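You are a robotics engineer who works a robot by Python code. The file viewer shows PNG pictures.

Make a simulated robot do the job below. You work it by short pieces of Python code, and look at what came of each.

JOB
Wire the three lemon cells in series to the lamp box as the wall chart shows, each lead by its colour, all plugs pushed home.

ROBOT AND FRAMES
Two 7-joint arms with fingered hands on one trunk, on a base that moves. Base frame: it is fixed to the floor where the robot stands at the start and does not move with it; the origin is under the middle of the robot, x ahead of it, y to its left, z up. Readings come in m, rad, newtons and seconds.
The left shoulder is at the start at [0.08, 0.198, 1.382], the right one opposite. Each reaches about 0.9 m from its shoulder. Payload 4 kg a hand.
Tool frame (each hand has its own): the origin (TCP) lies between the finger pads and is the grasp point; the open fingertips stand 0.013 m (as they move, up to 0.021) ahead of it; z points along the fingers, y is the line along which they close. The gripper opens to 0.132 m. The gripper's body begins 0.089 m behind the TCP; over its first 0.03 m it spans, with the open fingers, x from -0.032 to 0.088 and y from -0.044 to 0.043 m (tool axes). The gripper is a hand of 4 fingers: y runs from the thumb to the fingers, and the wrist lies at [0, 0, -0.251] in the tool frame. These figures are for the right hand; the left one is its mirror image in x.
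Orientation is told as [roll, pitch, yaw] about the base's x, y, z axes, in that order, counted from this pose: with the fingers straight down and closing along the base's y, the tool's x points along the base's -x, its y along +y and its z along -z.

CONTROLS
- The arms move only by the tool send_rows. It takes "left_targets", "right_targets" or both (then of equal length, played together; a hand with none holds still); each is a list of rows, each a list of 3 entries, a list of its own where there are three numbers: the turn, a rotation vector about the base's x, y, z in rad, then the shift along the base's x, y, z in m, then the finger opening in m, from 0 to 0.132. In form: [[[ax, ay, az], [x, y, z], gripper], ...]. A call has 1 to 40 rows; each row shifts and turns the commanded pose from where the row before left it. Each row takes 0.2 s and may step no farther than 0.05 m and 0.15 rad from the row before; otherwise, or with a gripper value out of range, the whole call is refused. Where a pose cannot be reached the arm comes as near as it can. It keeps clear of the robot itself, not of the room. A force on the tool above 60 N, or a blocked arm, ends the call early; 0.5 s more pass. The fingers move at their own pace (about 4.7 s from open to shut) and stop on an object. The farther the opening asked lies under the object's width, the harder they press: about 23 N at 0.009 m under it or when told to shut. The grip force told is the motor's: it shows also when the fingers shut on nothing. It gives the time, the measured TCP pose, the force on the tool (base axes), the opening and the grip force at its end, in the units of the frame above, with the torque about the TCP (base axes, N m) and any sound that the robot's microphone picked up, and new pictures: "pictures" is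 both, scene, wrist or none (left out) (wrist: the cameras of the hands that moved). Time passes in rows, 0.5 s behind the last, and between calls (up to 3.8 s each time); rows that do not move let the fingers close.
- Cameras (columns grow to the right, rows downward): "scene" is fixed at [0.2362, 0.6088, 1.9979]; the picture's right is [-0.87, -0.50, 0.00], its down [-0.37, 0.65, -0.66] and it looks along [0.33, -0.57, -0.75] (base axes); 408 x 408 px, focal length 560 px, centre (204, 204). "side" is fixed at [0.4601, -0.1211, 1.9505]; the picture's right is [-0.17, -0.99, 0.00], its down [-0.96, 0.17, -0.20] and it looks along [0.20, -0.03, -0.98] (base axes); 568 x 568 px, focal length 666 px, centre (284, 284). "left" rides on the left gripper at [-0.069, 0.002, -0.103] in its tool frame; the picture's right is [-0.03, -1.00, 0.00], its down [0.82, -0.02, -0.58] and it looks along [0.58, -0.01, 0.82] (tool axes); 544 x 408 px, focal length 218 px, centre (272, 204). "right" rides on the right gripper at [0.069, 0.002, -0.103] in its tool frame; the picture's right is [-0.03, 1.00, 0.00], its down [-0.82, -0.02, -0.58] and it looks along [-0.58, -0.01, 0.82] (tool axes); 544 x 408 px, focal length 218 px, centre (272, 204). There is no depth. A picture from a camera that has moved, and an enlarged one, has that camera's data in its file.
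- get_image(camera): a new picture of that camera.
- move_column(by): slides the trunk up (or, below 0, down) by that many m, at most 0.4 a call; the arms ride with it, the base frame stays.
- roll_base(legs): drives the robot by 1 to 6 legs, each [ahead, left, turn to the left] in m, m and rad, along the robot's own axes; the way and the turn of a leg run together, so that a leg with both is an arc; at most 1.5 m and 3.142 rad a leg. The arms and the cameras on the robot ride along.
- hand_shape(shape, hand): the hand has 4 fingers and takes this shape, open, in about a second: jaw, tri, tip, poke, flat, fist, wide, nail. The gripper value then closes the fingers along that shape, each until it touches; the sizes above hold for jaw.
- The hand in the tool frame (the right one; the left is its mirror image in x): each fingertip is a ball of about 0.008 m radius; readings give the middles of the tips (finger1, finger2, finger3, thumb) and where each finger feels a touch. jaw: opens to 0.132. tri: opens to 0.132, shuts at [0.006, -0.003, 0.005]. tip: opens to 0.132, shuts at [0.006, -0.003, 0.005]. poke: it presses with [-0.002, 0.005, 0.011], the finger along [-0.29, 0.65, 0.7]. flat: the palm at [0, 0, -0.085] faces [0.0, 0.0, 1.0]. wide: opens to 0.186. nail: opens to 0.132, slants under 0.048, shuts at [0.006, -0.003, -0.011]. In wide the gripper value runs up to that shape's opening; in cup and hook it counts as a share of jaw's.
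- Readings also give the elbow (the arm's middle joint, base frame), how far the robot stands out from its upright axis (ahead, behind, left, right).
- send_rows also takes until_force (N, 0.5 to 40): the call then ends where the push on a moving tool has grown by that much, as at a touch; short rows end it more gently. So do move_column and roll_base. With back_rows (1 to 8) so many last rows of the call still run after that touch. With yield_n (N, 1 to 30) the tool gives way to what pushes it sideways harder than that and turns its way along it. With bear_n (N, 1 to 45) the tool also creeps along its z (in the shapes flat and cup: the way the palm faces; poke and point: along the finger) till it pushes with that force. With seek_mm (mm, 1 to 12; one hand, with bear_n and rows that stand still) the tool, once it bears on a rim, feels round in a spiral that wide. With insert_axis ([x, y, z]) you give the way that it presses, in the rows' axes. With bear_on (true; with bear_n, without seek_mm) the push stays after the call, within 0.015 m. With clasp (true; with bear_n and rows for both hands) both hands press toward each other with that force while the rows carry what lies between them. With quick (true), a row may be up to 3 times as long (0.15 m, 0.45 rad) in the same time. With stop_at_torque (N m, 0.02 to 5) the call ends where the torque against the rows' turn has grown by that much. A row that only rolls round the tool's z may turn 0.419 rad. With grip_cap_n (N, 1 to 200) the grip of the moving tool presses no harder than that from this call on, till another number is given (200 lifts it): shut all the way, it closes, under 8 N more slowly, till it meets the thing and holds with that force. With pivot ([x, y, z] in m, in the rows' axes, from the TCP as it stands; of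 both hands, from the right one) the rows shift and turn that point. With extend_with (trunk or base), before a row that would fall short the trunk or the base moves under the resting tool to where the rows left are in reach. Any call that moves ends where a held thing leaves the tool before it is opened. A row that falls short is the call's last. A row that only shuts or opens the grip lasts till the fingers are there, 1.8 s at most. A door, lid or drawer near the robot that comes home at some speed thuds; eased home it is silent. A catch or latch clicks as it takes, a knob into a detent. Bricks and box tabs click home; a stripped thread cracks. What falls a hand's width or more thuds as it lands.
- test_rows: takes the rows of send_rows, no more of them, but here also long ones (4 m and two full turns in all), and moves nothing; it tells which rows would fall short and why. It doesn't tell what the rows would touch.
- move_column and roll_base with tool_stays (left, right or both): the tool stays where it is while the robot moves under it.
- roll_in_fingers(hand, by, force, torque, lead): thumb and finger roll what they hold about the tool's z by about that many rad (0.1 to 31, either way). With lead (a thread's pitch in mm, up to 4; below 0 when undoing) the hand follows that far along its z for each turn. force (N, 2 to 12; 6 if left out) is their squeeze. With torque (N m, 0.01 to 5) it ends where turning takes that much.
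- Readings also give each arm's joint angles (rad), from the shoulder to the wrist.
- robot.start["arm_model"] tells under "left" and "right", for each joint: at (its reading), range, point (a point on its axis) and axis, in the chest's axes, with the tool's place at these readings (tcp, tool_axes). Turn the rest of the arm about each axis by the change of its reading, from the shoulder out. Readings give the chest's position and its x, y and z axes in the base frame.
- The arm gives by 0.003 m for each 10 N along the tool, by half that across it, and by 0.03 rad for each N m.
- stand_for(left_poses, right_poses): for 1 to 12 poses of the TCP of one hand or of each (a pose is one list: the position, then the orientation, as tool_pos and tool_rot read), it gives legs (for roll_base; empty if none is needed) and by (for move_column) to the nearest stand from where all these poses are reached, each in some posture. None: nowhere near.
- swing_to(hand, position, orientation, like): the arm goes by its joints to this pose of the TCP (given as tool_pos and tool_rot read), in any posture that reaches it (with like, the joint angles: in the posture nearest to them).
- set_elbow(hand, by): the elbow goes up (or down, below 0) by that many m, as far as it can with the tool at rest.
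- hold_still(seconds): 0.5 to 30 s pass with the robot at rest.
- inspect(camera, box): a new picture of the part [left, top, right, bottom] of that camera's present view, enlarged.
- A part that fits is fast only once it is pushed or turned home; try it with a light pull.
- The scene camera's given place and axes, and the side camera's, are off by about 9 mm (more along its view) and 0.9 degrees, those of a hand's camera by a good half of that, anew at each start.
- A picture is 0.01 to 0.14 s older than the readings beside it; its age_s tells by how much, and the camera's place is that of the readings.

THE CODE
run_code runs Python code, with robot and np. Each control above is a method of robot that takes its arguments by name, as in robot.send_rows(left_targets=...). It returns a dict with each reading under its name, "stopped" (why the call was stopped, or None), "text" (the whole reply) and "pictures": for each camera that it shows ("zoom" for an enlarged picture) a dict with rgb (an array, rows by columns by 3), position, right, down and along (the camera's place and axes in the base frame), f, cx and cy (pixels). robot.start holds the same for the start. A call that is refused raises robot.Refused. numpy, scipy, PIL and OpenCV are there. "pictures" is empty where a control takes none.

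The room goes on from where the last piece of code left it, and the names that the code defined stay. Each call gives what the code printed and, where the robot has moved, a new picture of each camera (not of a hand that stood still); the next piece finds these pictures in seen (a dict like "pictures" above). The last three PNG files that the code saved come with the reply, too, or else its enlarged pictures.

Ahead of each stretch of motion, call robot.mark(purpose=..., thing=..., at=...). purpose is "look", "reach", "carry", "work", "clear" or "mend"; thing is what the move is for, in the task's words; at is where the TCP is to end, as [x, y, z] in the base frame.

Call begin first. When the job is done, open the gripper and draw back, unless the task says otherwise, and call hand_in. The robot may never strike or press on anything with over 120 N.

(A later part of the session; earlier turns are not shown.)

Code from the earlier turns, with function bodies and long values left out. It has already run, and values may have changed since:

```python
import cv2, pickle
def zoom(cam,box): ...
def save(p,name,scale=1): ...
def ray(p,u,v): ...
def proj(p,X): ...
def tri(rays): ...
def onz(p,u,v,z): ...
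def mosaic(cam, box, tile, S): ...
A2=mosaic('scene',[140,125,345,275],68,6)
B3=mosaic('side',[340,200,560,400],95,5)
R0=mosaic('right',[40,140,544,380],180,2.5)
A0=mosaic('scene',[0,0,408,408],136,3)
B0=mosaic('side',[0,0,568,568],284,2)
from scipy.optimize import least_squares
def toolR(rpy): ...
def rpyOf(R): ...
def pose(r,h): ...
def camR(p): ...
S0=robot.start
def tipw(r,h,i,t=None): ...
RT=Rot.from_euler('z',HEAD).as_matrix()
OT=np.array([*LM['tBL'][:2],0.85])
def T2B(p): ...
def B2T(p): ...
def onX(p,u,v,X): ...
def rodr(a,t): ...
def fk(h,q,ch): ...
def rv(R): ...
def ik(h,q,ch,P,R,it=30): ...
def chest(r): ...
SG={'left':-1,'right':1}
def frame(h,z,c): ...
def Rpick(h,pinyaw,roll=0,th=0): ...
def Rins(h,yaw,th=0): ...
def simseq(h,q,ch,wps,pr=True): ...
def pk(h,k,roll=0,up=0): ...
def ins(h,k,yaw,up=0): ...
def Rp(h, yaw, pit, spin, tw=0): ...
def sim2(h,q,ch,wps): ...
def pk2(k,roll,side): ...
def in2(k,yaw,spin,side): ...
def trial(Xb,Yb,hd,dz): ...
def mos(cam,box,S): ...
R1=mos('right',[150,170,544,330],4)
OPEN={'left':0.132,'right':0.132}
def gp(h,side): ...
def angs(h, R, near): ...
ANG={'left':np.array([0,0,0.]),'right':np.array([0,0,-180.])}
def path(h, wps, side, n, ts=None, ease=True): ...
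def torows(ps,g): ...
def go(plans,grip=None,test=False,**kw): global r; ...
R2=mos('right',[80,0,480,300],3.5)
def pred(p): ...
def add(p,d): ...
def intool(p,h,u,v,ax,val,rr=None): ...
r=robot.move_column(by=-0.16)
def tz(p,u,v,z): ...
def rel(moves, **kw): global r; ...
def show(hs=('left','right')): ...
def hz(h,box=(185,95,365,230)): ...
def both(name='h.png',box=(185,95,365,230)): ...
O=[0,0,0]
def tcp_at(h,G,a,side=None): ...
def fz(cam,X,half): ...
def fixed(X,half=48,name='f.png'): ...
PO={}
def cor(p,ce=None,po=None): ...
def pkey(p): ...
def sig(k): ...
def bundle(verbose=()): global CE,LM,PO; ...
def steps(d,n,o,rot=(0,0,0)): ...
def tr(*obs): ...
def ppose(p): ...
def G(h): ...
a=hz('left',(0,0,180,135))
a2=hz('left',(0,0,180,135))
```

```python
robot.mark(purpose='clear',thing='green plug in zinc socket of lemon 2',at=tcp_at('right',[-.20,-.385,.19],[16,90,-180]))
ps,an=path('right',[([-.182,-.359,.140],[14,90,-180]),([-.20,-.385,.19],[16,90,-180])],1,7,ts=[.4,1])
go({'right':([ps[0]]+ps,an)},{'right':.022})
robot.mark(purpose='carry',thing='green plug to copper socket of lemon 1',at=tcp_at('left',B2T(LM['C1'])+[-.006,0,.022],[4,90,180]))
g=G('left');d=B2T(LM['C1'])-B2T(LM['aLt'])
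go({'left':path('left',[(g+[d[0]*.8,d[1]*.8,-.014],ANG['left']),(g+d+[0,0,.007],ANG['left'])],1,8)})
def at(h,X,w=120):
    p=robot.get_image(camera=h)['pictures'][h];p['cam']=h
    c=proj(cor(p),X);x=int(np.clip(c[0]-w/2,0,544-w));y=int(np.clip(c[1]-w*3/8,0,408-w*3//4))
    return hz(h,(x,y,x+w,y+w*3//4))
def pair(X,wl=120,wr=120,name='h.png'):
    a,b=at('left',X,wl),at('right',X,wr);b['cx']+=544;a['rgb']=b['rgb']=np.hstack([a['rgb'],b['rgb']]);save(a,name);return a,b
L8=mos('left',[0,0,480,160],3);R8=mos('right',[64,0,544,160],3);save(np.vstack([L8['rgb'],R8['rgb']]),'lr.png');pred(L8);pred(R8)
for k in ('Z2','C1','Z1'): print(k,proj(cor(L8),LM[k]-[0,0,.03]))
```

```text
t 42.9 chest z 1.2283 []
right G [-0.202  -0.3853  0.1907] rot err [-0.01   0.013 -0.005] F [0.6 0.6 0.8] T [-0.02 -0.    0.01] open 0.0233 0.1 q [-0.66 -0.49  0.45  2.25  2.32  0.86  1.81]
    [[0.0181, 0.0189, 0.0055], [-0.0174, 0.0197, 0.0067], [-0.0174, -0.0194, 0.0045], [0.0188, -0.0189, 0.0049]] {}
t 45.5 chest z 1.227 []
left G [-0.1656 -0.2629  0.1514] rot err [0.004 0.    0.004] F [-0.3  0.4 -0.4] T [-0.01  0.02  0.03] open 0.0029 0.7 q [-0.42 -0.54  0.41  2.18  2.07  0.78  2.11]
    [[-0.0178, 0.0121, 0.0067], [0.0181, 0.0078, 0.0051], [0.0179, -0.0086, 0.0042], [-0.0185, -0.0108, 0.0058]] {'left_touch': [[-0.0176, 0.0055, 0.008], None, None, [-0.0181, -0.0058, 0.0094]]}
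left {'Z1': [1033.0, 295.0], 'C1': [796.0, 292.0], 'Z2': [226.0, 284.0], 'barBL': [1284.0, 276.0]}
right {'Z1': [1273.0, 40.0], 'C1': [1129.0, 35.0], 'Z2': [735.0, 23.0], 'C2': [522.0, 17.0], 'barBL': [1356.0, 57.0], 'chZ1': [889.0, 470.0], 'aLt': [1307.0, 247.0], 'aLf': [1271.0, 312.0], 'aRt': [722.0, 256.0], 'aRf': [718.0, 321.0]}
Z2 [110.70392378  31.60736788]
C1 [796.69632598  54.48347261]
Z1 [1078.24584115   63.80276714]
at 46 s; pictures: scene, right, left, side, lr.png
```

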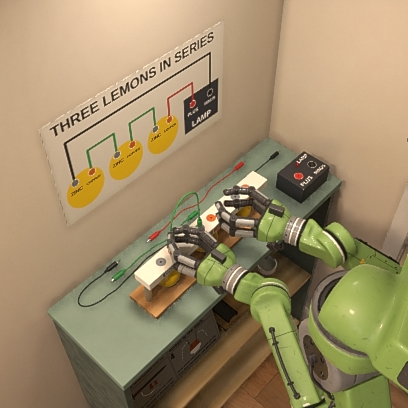

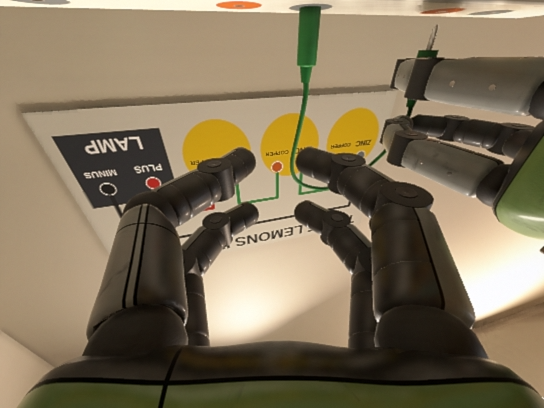

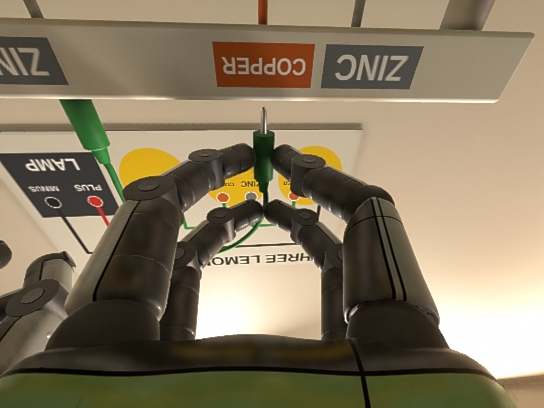

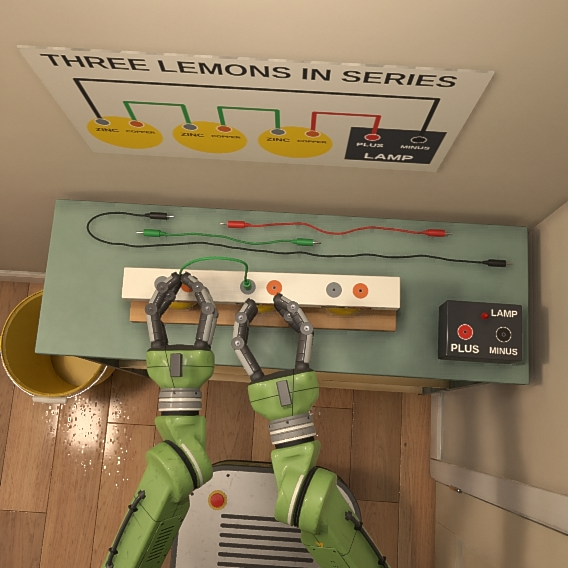

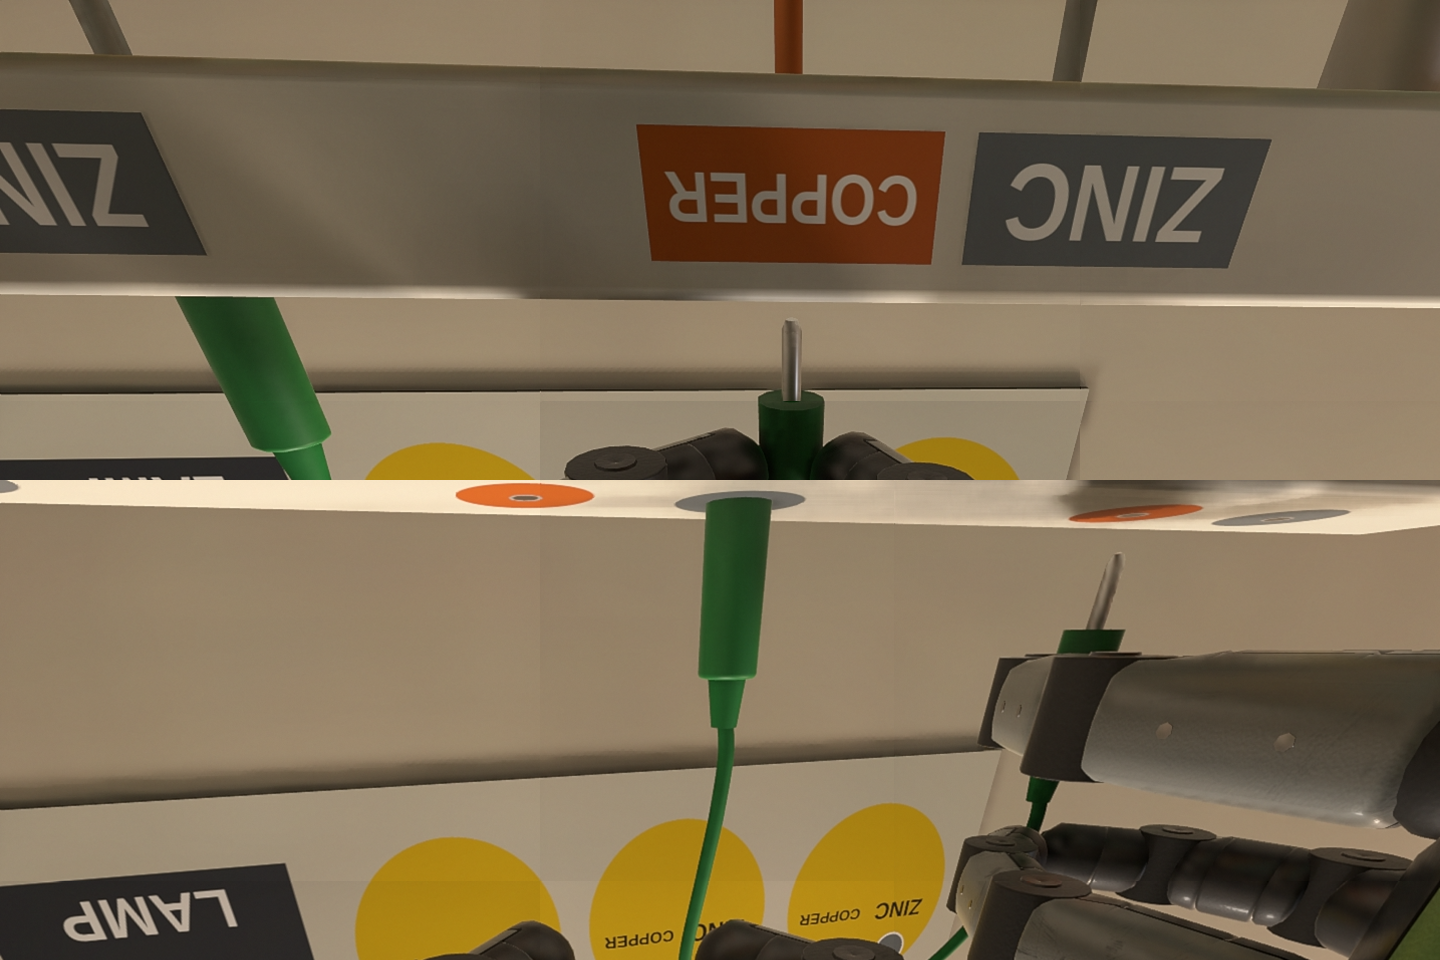

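```python
def loc(p,pts={},rods={}):
    k=pkey(p)
    def res(o):
        q=cor(p,None,{k:o});out=[o/np.array([.0008]*3+[.002]*3)]
        for n,uv in pts.items():
            z=(LM[n]-q['position'])@q['along'];out.append((proj(q,LM[n])-uv)/q['f']*z/sig(n))
        for n,uv in rods.items():
            c,d=ray(q,*uv);m=np.cross(d,[0,0,1]);out.append([(LM[n]-c)@m/np.linalg.norm(m)/.0002])
        return np.concatenate(out)
    s=least_squares(res,np.zeros(6),x_scale=.001);PO[k]=s.x;print('loc',p['cam'],s.x.round(4),s.fun[6:].round(1))
loc(L8,rods={'Z2':(103,28),'C1':(789,40),'Z1':(1075,42)})
loc(R8,{'C2':(525,17.5),'Z2':(738.5,23),'C1':(1134,35),'Z1':(1279,39),'chZ1':(891,465)})
t_=tr((L8,791,321),(R8,1119,73));print(t_,tr((L8,791,399),(R8,1094,150)),B2T(LM['C1']).round(4))
print('seated top',tr((L8,292,441),(R8,727,196)))
```

```text
loc left [-0.      0.001   0.      0.0005  0.     -0.    ] [ 0.1 -0.4 -0. ]
loc right [-0.0001 -0.0006 -0.0003  0.0005 -0.0055 -0.0008] [ 0.3 -0.2  0.4  0.3 -0.5 -0.7 -0.3 -0.7 -0.3  2.9]
(array([-0.1593, -0.2625,  0.1242]), array([0.0008, 0.0008])) (array([-0.159 , -0.2625,  0.1379]), array([0.001, 0.001])) [-0.1606 -0.263   0.1186]
seated top (array([-0.1578, -0.3532,  0.1452]), array([0.0008, 0.0008]))
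at 46 s; pictures: none, as the robot has not moved
```

```python
rel({'left':steps([-.0013,-.0005,-.004],3,.003,[-.003,0,0])})
a=hz('left',(174,0,354,135));b=hz('right',(400,0,490,68));save(np.hstack([a['rgb'],b['rgb']]),'h.png');print(pkey(b),pkey(R8))
```

```text
t 46.4 chest z 1.227 []
left G [-0.1668 -0.2635  0.1467] rot err [0.004 0.001 0.003] F [-0.4  0.9  0.8] T [-0.03 -0.01  0.01] open 0.0029 0.8 q [-0.42 -0.55  0.39  2.18  2.05  0.77  2.14]
    [[-0.0178, 0.0121, 0.0067], [0.0181, 0.0078, 0.0051], [0.0179, -0.0086, 0.0042], [-0.0185, -0.0108, 0.0058]] {'left_touch': [[-0.0177, 0.0063, 0.0085], None, None, [-0.0184, -0.005, 0.0085]]}
('right', np.float64(0.5091), np.float64(-0.1237), np.float64(0.9903)) ('right', np.float64(0.5092), np.float64(-0.1237), np.float64(0.9903))
at 46 s; pictures: scene, left, side, h.png
```

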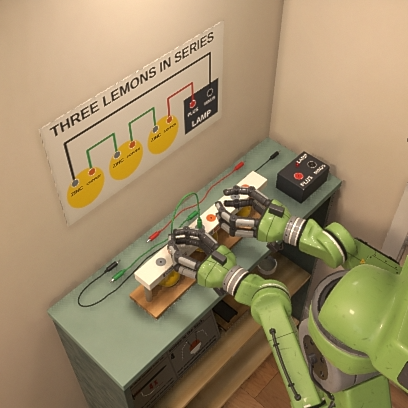

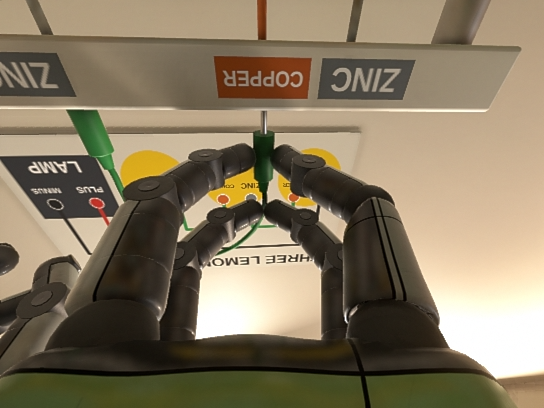

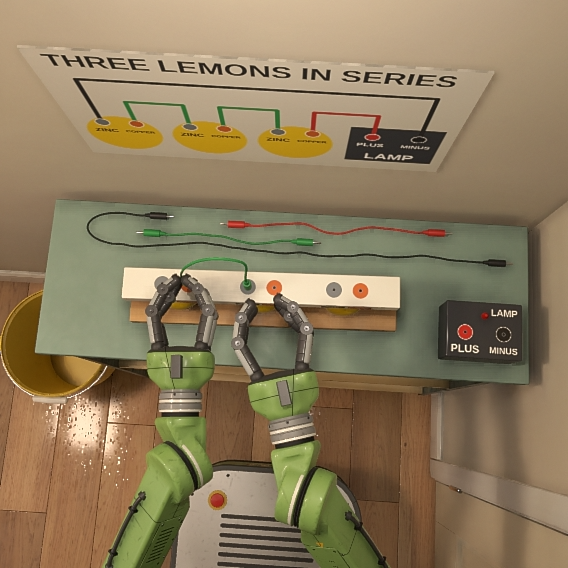

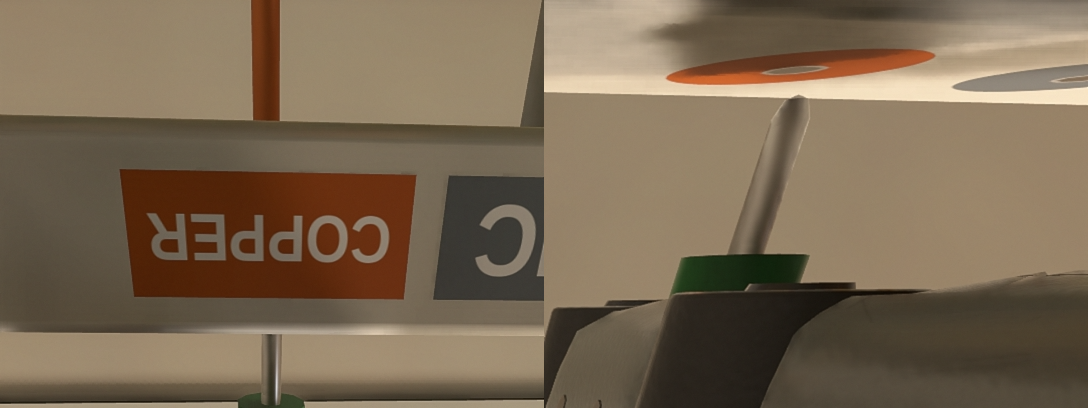

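```python
robot.mark(purpose='work',thing='green plug into copper socket of lemon 1',at=tcp_at('left',B2T(LM['C1'])+[0,0,.016],[4,90,180]))
rel({'left':steps([.0006,-.0007,-.001],2,.003)+steps([0,0,-.0068],4,.003)},until_force=3)
a=hz('left');b=hz('right',(400,0,490,68));save(np.hstack([a['rgb'],b['rgb']]),'h.png')
```

```text
t 48.1 chest z 1.2271 []
left G [-0.1673 -0.2635  0.14  ] rot err [ 0.003 -0.001  0.003] F [-0.4 -0.7  2.1] T [0.04 0.01 0.01] open 0.0029 0.2 q [-0.43 -0.54  0.38  2.17  2.03  0.76  2.18]
    [[-0.0178, 0.0121, 0.0067], [0.0181, 0.0078, 0.0051], [0.0179, -0.0086, 0.0042], [-0.0185, -0.0108, 0.0058]] {'left_touch': [[-0.0181, 0.0053, 0.0076], None, None, [-0.0181, -0.0049, 0.0073]]}
at 48 s; pictures: scene, left, side, h.png
```

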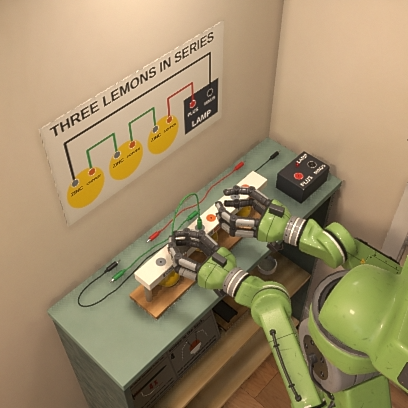

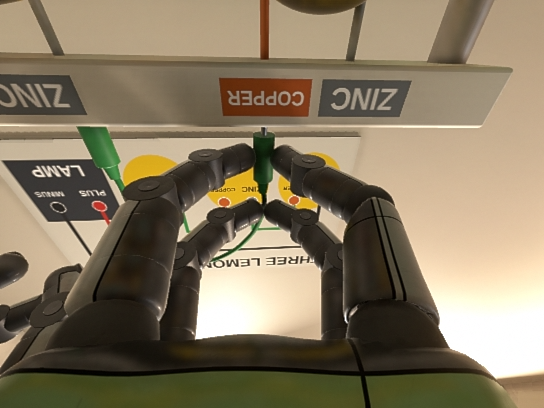

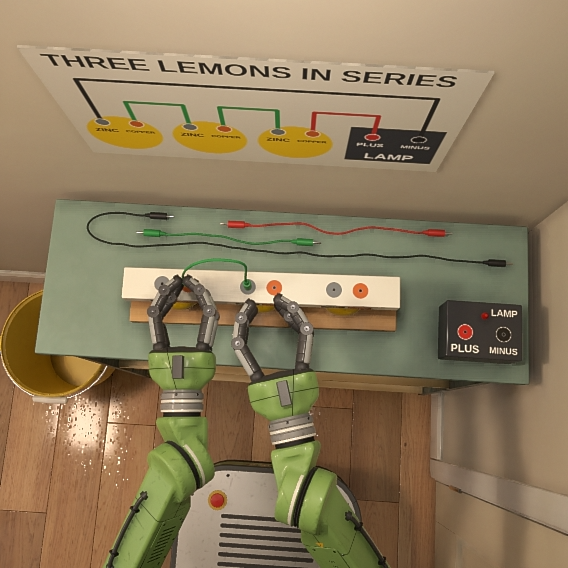

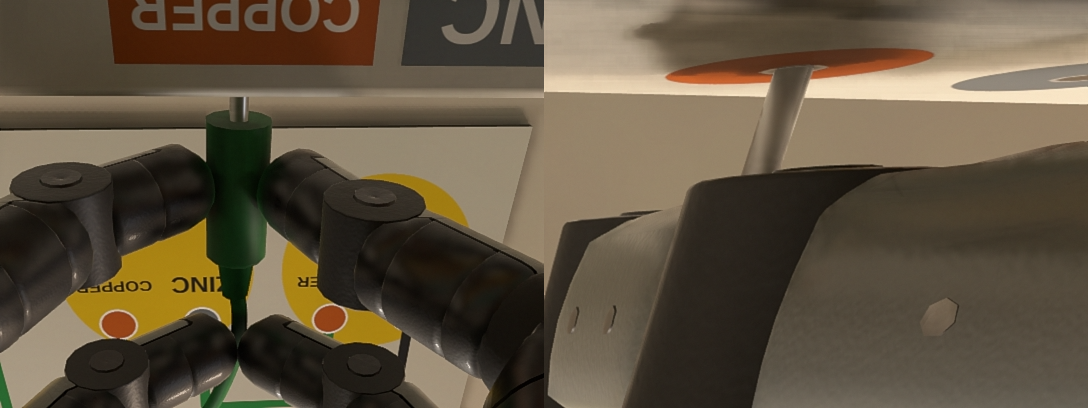

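```python
rel({'left':[([.001,0,.0005],.013),([.003,.0003,.001],.013),([.003,.0003,.001],.013),(O,0),(O,0),(O,0)]})
a=hz('left');b=hz('right',(360,0,520,120));save(np.hstack([a['rgb'],b['rgb']]),'h.png')
```

```text
t 51.2 chest z 1.227 []
left G [-0.1584 -0.2631  0.1435] rot err [-0.003 -0.005  0.001] F [ 1.1 -0.3  1.7] T [-0.01 -0.03 -0.01] open 0.0028 23.5 q [-0.41 -0.52  0.38  2.15  2.05  0.75  2.16]
    [[-0.0178, 0.011, 0.0035], [0.0187, 0.0045, 0.0067], [0.0184, -0.0049, 0.0053], [-0.0175, -0.0111, 0.0035]] {'left_mean force': [0.02, -0.07, 1.11], 'left_touch': [[-0.018, 0.0058, 0.0043], None, None, [-0.0182, -0.0058, 0.0043]]}
at 51 s; pictures: scene, left, side, h.png
```

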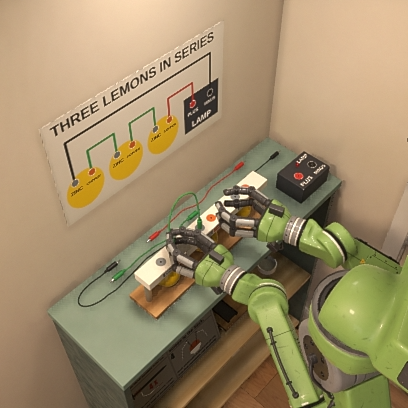

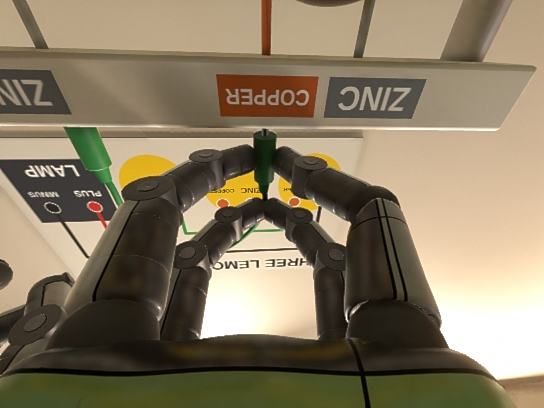

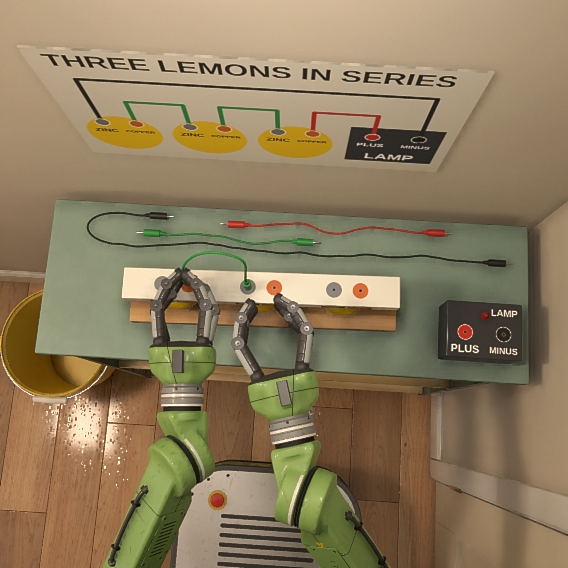

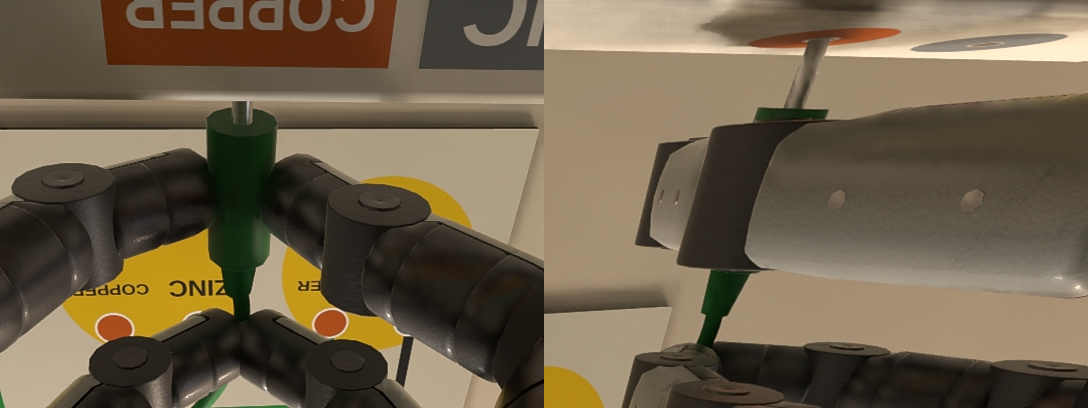

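```python
PO[pkey(b)]=PO[pkey(R8)]
f_=tr((a,242,122),(b,793-544,108));t_=tr((a,238,291),(b,714-544,314));print(f_,t_)
mid=f_[0]+(t_[0]-f_[0])*.4;d=np.clip(B2T(LM['C1'])-mid,-.002,.002);print(d)
rel({'left':steps([d[0]*.7,d[1]*.5,-.002],2,0)+steps([0,0,-.024],12,0,[0,.015,0])},until_force=17)
a=hz('left');b=hz('right',(360,0,520,120));save(np.hstack([a['rgb'],b['rgb']]),'h.png')
```

```text
(array([-0.1579, -0.2625,  0.1279]), array([0.0009, 0.0009])) (array([-0.1545, -0.2628,  0.1653]), array([0.0009, 0.0009]))
[-0.002      -0.00039008 -0.002     ]
t 54.4 chest z 1.2268 ['heard: snap', "stopped in row 14 (left hand): the force on the tool changed by as much as was asked; the commanded pose now lies on the row's line, as far along as the tool got"]
left G [-0.1615 -0.2637  0.1319] rot err [-0.004  0.002 -0.001] F [ 0.6 -0.1  4.3] T [ 0.01 -0.08  0.  ] open 0.0028 22.6 q [-0.42 -0.52  0.36  2.14  2.03  0.73  2.2 ]
    [[-0.0175, 0.0096, 0.0043], [0.0181, 0.0043, 0.0072], [0.0184, -0.0049, 0.0053], [-0.0175, -0.0111, 0.0035]] {'left_touch': [[-0.0183, 0.0055, 0.0056], None, None, [-0.0186, -0.0062, 0.0058]]}
at 54 s; pictures: scene, left, side, h.png
```

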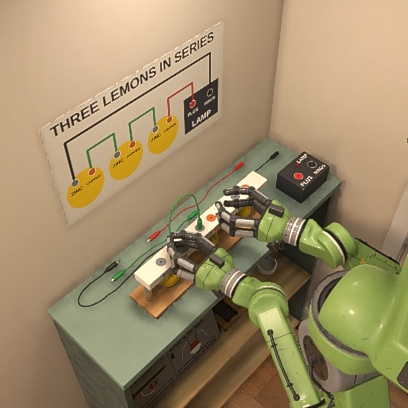

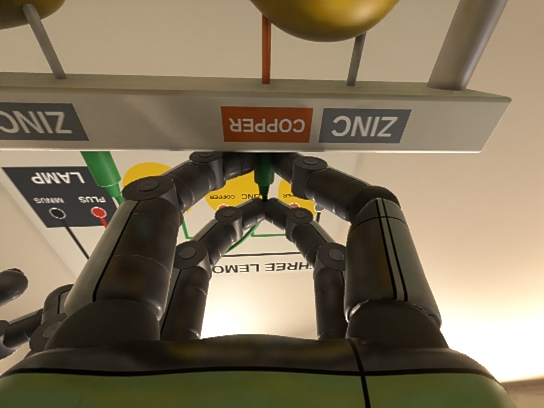

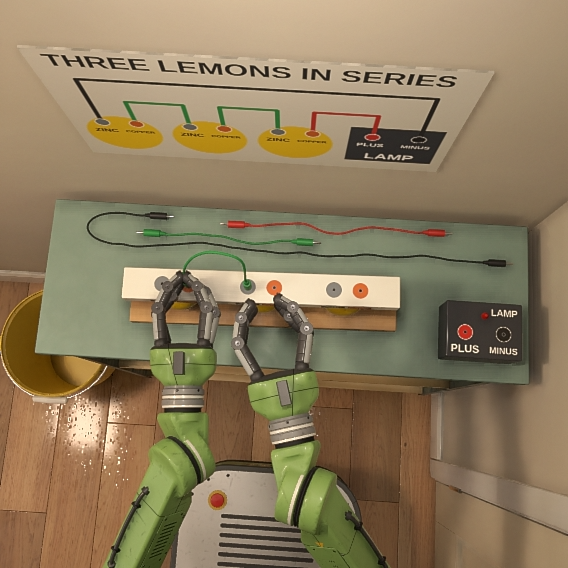

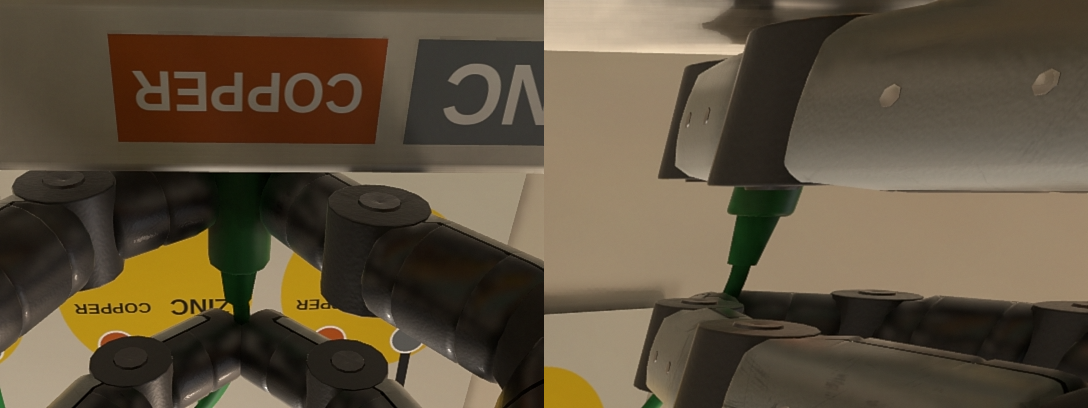

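```python
robot.mark(purpose='work',thing='light pull on green plug in copper socket of lemon 1',at=r['left_tool_pos'])
b0=hz('right',(380,30,470,98))
rel({'left':steps([0,0,.003],3,0,[0,-.008,0])+[([0,0,.0005],0)]*6+[(O,0),(O,0)]},until_force=9.5)
b=hz('right',(380,30,470,98));save(np.hstack([b0['rgb'],b['rgb']]),'h.png')
```

```text
t 56.8 chest z 1.2276 []
left G [-0.1612 -0.2626  0.1327] rot err [-0.002  0.01  -0.002] F [-0.4 -0.1 -3.5] T [-0.07  0.   -0.01] open 0.0028 23.4 q [-0.41 -0.53  0.37  2.15  2.05  0.74  2.17]
    [[-0.0182, 0.0106, 0.0043], [0.0181, 0.0043, 0.0072], [0.0184, -0.0049, 0.0053], [-0.0175, -0.0111, 0.0035]] {'left_mean force': [-1.18, 0.23, -2.03], 'left_touch': [[-0.0182, 0.006, 0.005], None, None, [-0.0182, -0.0059, 0.0058]]}
at 57 s; pictures: scene, left, side, h.png
```

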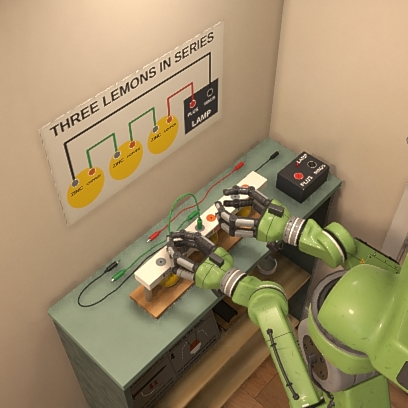

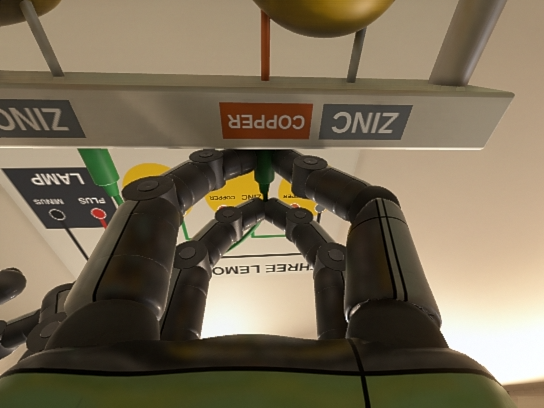

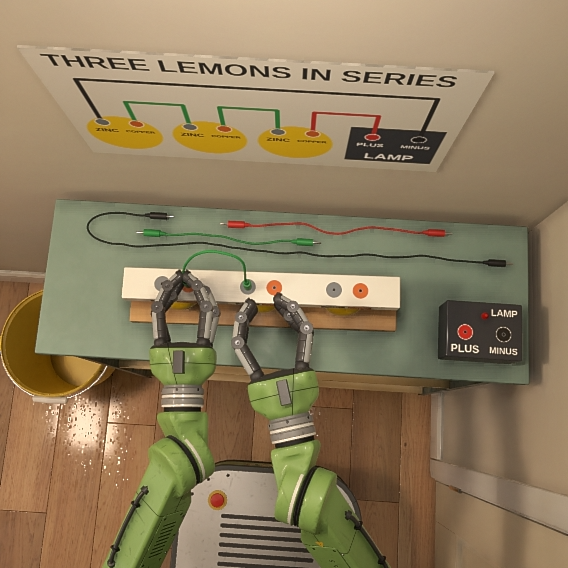

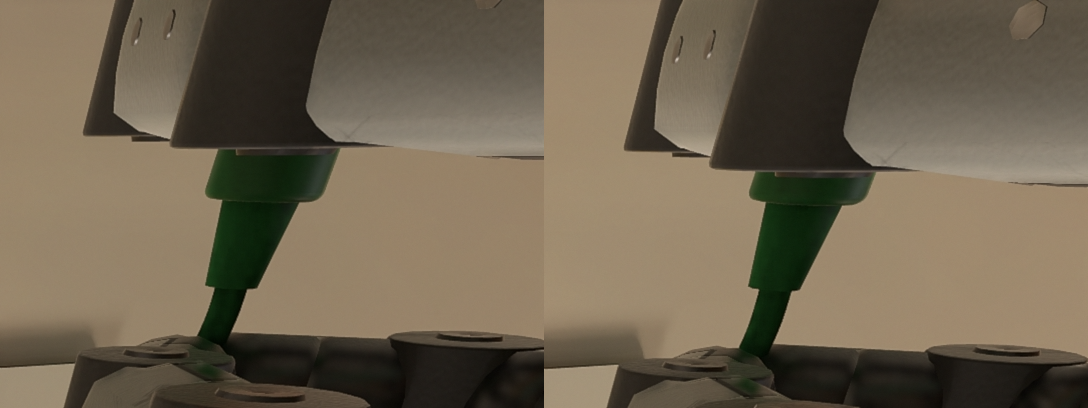

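```python
rel({'left':[([0,0,.0005],0)]*3+[(O,0)]*3})
b=hz('right',(380,30,470,98));save(np.hstack([b0['rgb'],b['rgb']]),'h.png')
```

```text
t 58.1 chest z 1.2277 []
left G [-0.1599 -0.2629  0.1353] rot err [-0.001  0.009  0.001] F [-1.5  0.2 -3.3] T [-0.    0.01  0.02] open 0.0028 23.4 q [-0.41 -0.52  0.38  2.15  2.05  0.75  2.16]
    [[-0.0182, 0.0106, 0.0043], [0.0181, 0.0043, 0.0072], [0.0184, -0.0049, 0.0053], [-0.0175, -0.0111, 0.0035]] {'left_mean force': [-1.43, 0.57, -3.54], 'left_touch': [[-0.0176, 0.0061, 0.005], None, None, [-0.0185, -0.0057, 0.0047]]}
at 58 s; pictures: scene, side, h.png
```

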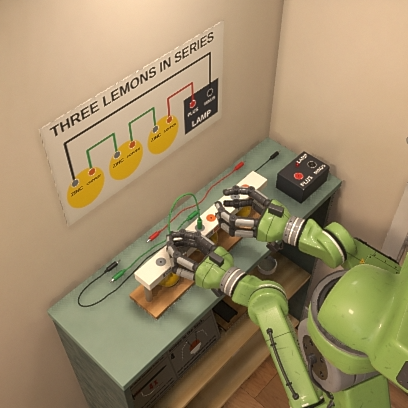

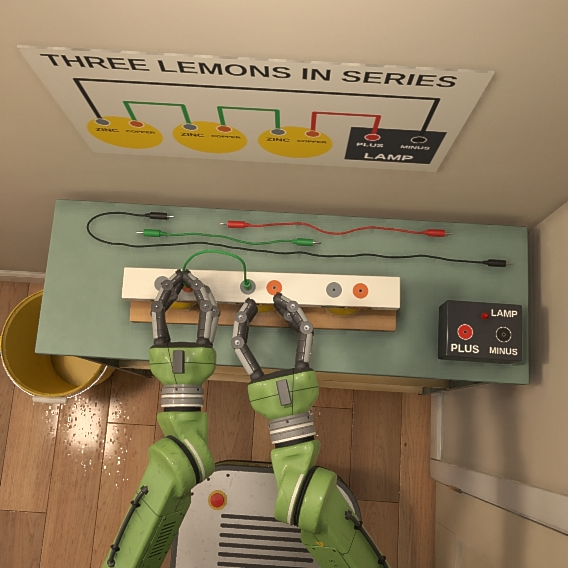

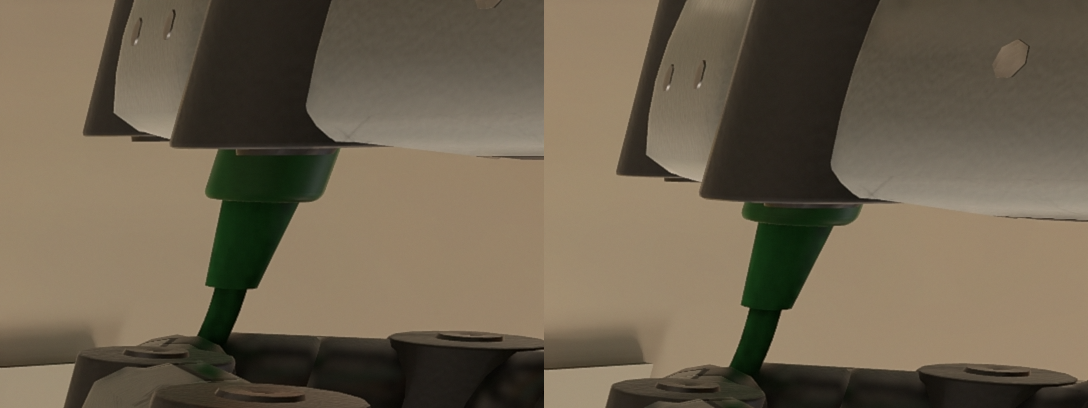

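```python
robot.mark(purpose='work',thing='green plug home in copper socket of lemon 1',at=(np.array(r['left_tool_pos'])-[0,0,.003]).tolist())
rel({'left':steps([-.0005,0,-.02],10,0,[0,.008,0])},until_force=18)
b=hz('right',(380,30,470,98));save(np.hstack([b0['rgb'],b['rgb']]),'h.png')
```

```text
t 60.9 chest z 1.2279 ["stopped in row 10 (left hand): the force on the tool changed by as much as was asked; the commanded pose now lies on the row's line, as far along as the tool got"]
left G [-0.162  -0.2643  0.1315] rot err [-0.001 -0.006 -0.001] F [0.7 0.5 2.2] T [ 0.04 -0.04 -0.02] open 0.0028 23.2 q [-0.41 -0.52  0.36  2.14  2.02  0.72  2.22]
    [[-0.0182, 0.0098, 0.0041], [0.0181, 0.0043, 0.0072], [0.0184, -0.0049, 0.0053], [-0.0175, -0.0111, 0.0035]] {'left_touch': [[-0.0182, 0.0062, 0.0046], None, None, [-0.0177, -0.007, 0.005]]}
at 61 s; pictures: scene, left, side, h.png
```

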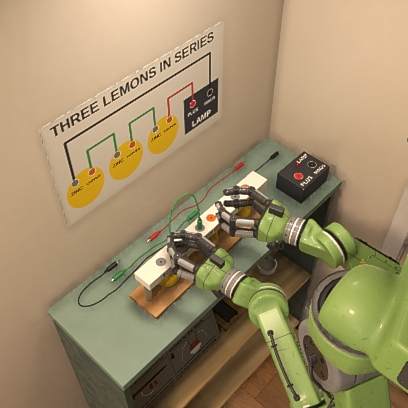

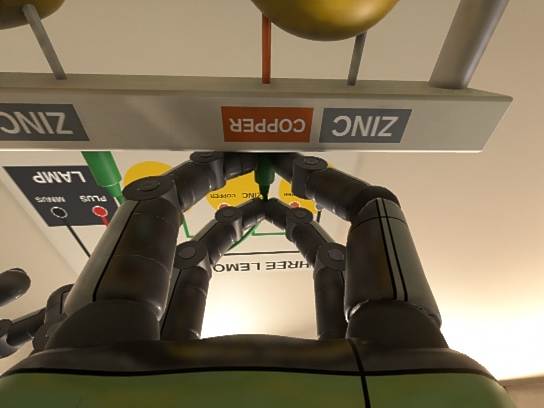

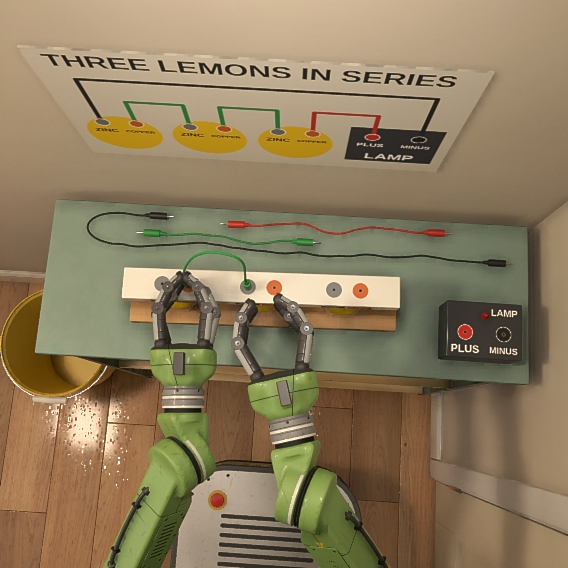

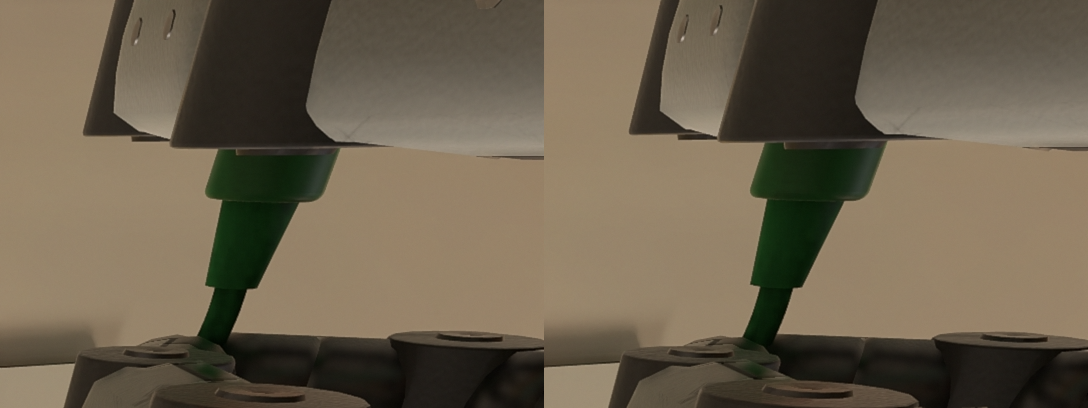

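```python
def crop(p,box,s,gain=1):
    l,t,rr,b=box;im=np.clip(np.asarray(p['rgb'])[t:b,l:rr].astype(float)*gain,0,255).astype(np.uint8)
    return cv2.resize(im,None,fx=s,fy=s,interpolation=cv2.INTER_CUBIC)
save(np.hstack([crop(R1,(40,380,200,540),4,1.6),crop(R0,(0,40,160,200),4,1.6)]),'w.png')
def vline(obs):
    A=[];b=[]
    for p,u,v in obs:
        o,d=ray(cor(p),u,v);o=B2T(o);d=RT.T@d;m=np.array([d[1],-d[0]])/np.hypot(*d[:2]);A.append(m);b.append(m@o[:2])
    x=np.linalg.lstsq(np.array(A),np.array(b),rcond=None)[0];return x.round(4),(np.array(A)@x-b).round(4)
print(vline([(B3,947,157),(B3,1100,35),(A2,781,0),(A2,775,66),(R1,115,460)]))
print(tr((B3,1008,925),(R0,27,128)))
```

```text
(array([ 0.0212, -0.8517]), array([ 0.0003,  0.0007, -0.0001, -0.0007, -0.0002]))
(array([-0.2659, -0.8274,  0.016 ]), array([0.0044, 0.0044]))
at 61 s; pictures: w.png
```

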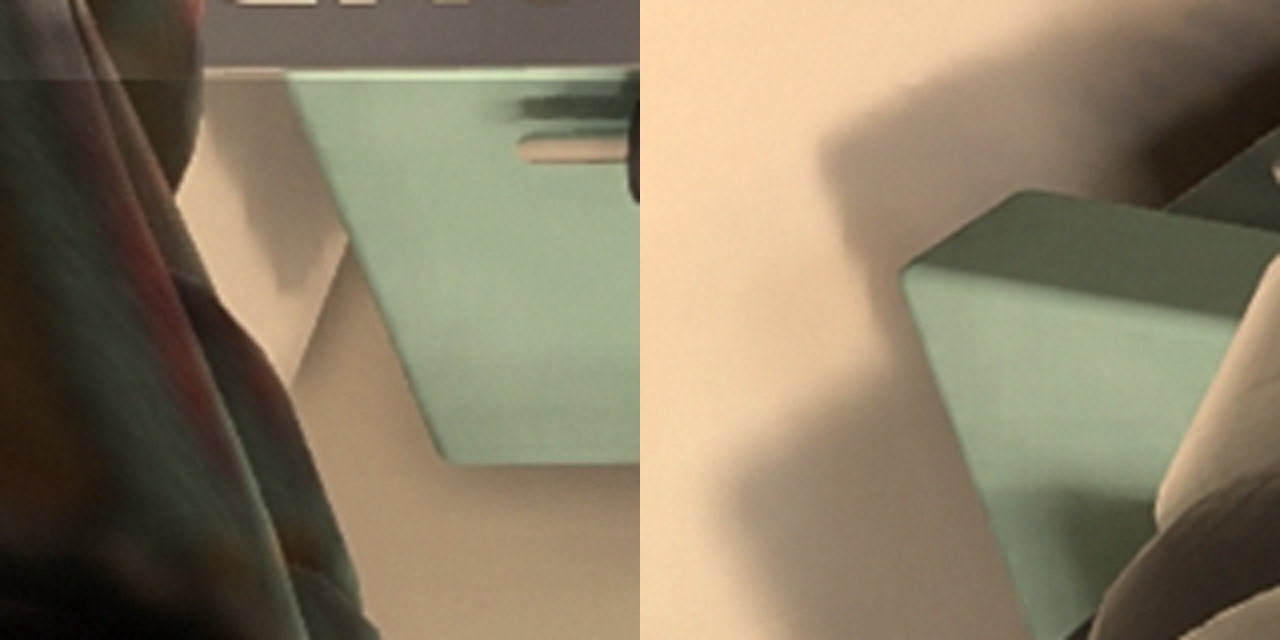

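```python
print(vline([(B3,947,157),(B3,1100,35),(A2,781,0),(A2,775,66),(R1,126.8,439.5),(R1,113.3,477)]))
print(tr((B3,1045,812),(R0,19,159)))
# wrist size from the side picture at the hover (radius of wrist housing)
P,R=ppose(R2);print(B2T(P))
for k in ('kR_tip','g2R_tip','g2L_tip','rL_tip','rR_tip','kL_tip','boxBL','boxFL','tFR'): print(k,B2T(LM[k]).round(4))
X,e=tri([ray(cor(A0),1030,385),ray(cor(B0),850,862)]);P,R=pose(S0,'right');print('wrist front',X-P,e)
print(onz(cor(B0),835,860,1.24)-P,onz(cor(B0),835,860,1.20)-P,onz(cor(B0),938,970,1.24)-P,onz(cor(B0),758,930,1.24)-P)
```

```text
(array([ 0.0186, -0.8483]), array([ 0.    ,  0.0004,  0.0002, -0.0005, -0.0004,  0.0003]))
(array([-0.2297, -0.8483,  0.0027]), array([0.0003, 0.0003]))
[-0.24138886 -0.3051235   0.20977176]
kR_tip [-0.0681 -0.7897  0.0063]
g2R_tip [-0.0524 -0.4636  0.0063]
g2L_tip [-0.0526 -0.1464  0.0063]
rL_tip [-0.029  -0.2891  0.0063]
rR_tip [-0.0215 -0.6865  0.0062]
kL_tip [-0.0217 -0.2094  0.0062]
boxBL [-0.147  -0.6681  0.0577]
boxFL [-0.2344 -0.6679  0.058 ]
tFR [-0.2667 -0.8174 -0.0019]
wrist front [ 0.04299117 -0.00952256  0.26800634] [np.float64(0.0005748704712947803), np.float64(0.0005748704712947501)]
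[ 0.04408775 -0.00499634  0.2537    ] [ 0.04234245 -0.0124283   0.2137    ] [-0.01893452 -0.0456773   0.2537    ] [0.01611805 0.04164295 0.2537    ]
at 61 s; pictures: none, as the robot has not moved
```

```python
robot.mark(purpose='clear',thing='green plug in copper socket of lemon 1',at=tcp_at('left',[-.19,-.263,.14],[4,90,180]))
ps,an=path('left',[([-.19,-.2635,.14],[4,90,180])],1,3)
go({'left':([ps[0]]+ps,an)},{'left':.020})
pl={'left':path('left',[([-.19,-.18,.185],[2,62,150]),([-.075,-.168,.17],[0,20,100]),([-.056,-.174,.05],[0,2,90])],1,24,ts=[.3,.72,1]),
    'right':path('right',[([-.17,-.57,.20],[6,56,-138]),([-.088,-.725,.13],[0,14,-96]),([-.070,-.756,.045],[0,1,-90])],1,24,ts=[.38,.77,1])}
go(pl,test=True)
```

```text
t 62.7 chest z 1.228 []
left G [-0.1903 -0.2634  0.1378] rot err [-0.001  0.016 -0.   ] F [-0.8 -0.8  0. ] T [-0.01 -0.01 -0.01] open 0.0218 0.2 q [-0.47 -0.6   0.36  2.23  1.98  0.8   2.2 ]
    [[-0.0185, 0.0177, 0.005], [0.0184, 0.018, 0.0051], [0.0177, -0.0187, 0.0052], [-0.0179, -0.0179, 0.0051]] {}
max step 0.14 0.025 every row is in reach
left fingertips at the last pose, as now bent (base frame): [[0.79, 0.055, 0.899], [0.781, 0.02, 0.899], [0.817, 0.012, 0.901], [0.825, 0.047, 0.901]]
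right fingertips at the last pose, as now bent (base frame): [[0.64, -0.508, 0.892], [0.647, -0.473, 0.891], [0.685, -0.482, 0.893], [0.677, -0.518, 0.893]]
at 63 s; pictures: scene, left, side
```

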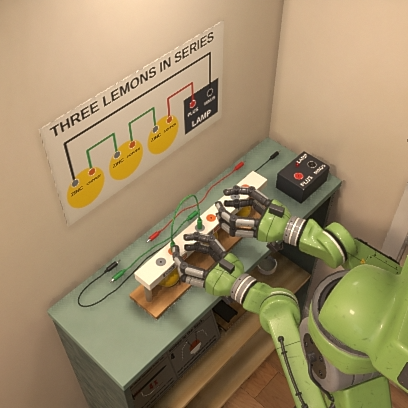

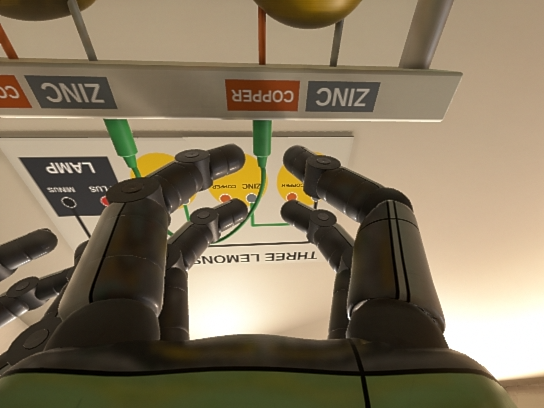

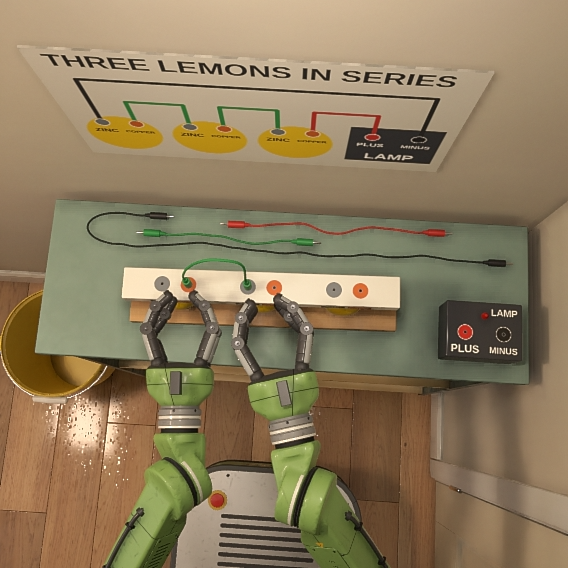

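```python
def spheres(h,op):
    S=[];t=op/2+.008;dip=.030+(t-.0145)*.9;pip=.042+(t-.0145)*.6
    for x in (-.018,.018):
        for s in (-1,1):
            J=np.array([[x,s*t,.005,.009],[x,s*dip,-.012,.0105],[x,s*pip,-.044,.011],[x,s*.033,-.09,.012]])
            for a,b in zip(J,J[1:]): S+=[('fing',a+(b-a)*k) for k in (0,.33,.66)]
            S+=[('palm',np.array([x*.9,s*.028,z,.018])) for z in (-.1,-.125)]
    S+=[('cam',np.array([SG[h]*x,0,-.125,.017])) for x in (.08,.06,.04)]+[('blk',np.array([-SG[h]*.042,0,z,.013])) for z in (-.11,-.135)]
    S+=[('wrist',np.array([0,0,z,q])) for z,q in ((-.16,.035),(-.2,.035),(-.251,.047))]
    return [s[0] for s in S],np.array([s[1] for s in S])
def dbox(p,lo,hi):
    d=np.maximum(np.array(lo)-p,p-np.array(hi));return np.linalg.norm(np.maximum(d,0),axis=1)+np.minimum(d.max(1),0)
DONE=['C1','Z2'];ARCH=[('C1','Z2')]
def clear(h,ps,op=None,skip=(),lim=.015):
    nm,S=spheres(h,max(OPEN[h],.01) if op is None else op);best={}
    for i,(P,R) in enumerate(ps):
        p=(P+S[:,:3]@R.T-OT)@RT;pr=p.copy();pr[:,0]-=-.1616+(-.2231-p[:,1])*.0277
        E={'wall':.0155-p[:,1]*.0035-p[:,0],'chart':dbox(p,[.011,-.61,.215],[.03,-.12,.49]),'rwall':p[:,1]+.848,'table':dbox(p,[-.269,-.818,-.5],[.002,0,.0003]),
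           'bar':dbox(pr,[-.025,-.583,.094],[.025,-.163,.119]),'board':dbox(pr,[-.046,-.594,0],[.046,-.154,.019]),'lemons':dbox(pr,[-.03,-.575,0],[.03,-.17,.08]),'box':dbox(p,[-.236,-.786,0],[-.146,-.666,.061]),'led':dbox(p,[-.176,-.73,0],[-.164,-.718,.074])}
        for k in DONE:
            c=B2T(LM[k]);E[k]=np.minimum(dbox(p,c,c+[0,0,.028])-.006,dbox(p,c,c+[0,0,.09])-.003)
        for k,l in ARCH:
            c,e=B2T(LM[k]),B2T(LM[l]);E[k+l]=dbox(p,[c[0]-.005,e[1],.2],[c[0]+.02,c[1],.245])
        for k,d in E.items():
            d=d-S[:,3];j=d.argmin()
            if k not in skip and (k not in best or d[j]<best[k][0]): best[k]=(round(float(d[j]),4),nm[j],i)
    print('clear',h,{k:v for k,v in best.items() if v[0]<lim});return min(v[0] for v in best.values())
ok=min(clear(h,pl[h][0]) for h in pl)
if ok>0.003:
    robot.mark(purpose='reach',thing='right plug of the black lead (right hand) and back green lead (left hand)',at=tcp_at('right',[-.068,-.76,.009],[0,1,-90]))
    go(pl,{'left':.020,'right':.022})
    a,b=both(box=(150,40,390,220))
```

```text
clear left {'bar': (0.0102, 'fing', 0), 'C1': (0.0129, 'fing', 2), 'C1Z2': (0.0144, 'fing', 3)}
clear right {'rwall': (0.013, 'cam', 24)}
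t 68.7 chest z 1.2315 []
left G [-0.056  -0.1734  0.0495] rot err [ 0.003 -0.002 -0.003] F [-0.3 -0.4 -0.4] T [-0.01 -0.    0.01] open 0.0217 0.1 q [ 0.    0.47  1.03  0.37  2.3   2.3  -0.84]
    [[-0.0185, 0.0177, 0.005], [0.0184, 0.018, 0.0051], [0.0177, -0.0187, 0.0052], [-0.0179, -0.0179, 0.0051]] {}
right G [-0.07   -0.7574  0.0429] rot err [ 0.001 -0.004 -0.003] F [ 0.2 -0.8  0.8] T [-0.01 -0.01  0.  ] open 0.0233 0.1 q [ 0.27  0.54  0.93  0.38  2.31  2.29 -1.1 ]
    [[0.0181, 0.0189, 0.0055], [-0.0174, 0.0197, 0.0067], [-0.0174, -0.0194, 0.0045], [0.0188, -0.0189, 0.0049]] {}
at 69 s; pictures: scene, right, left, side, h.png
```

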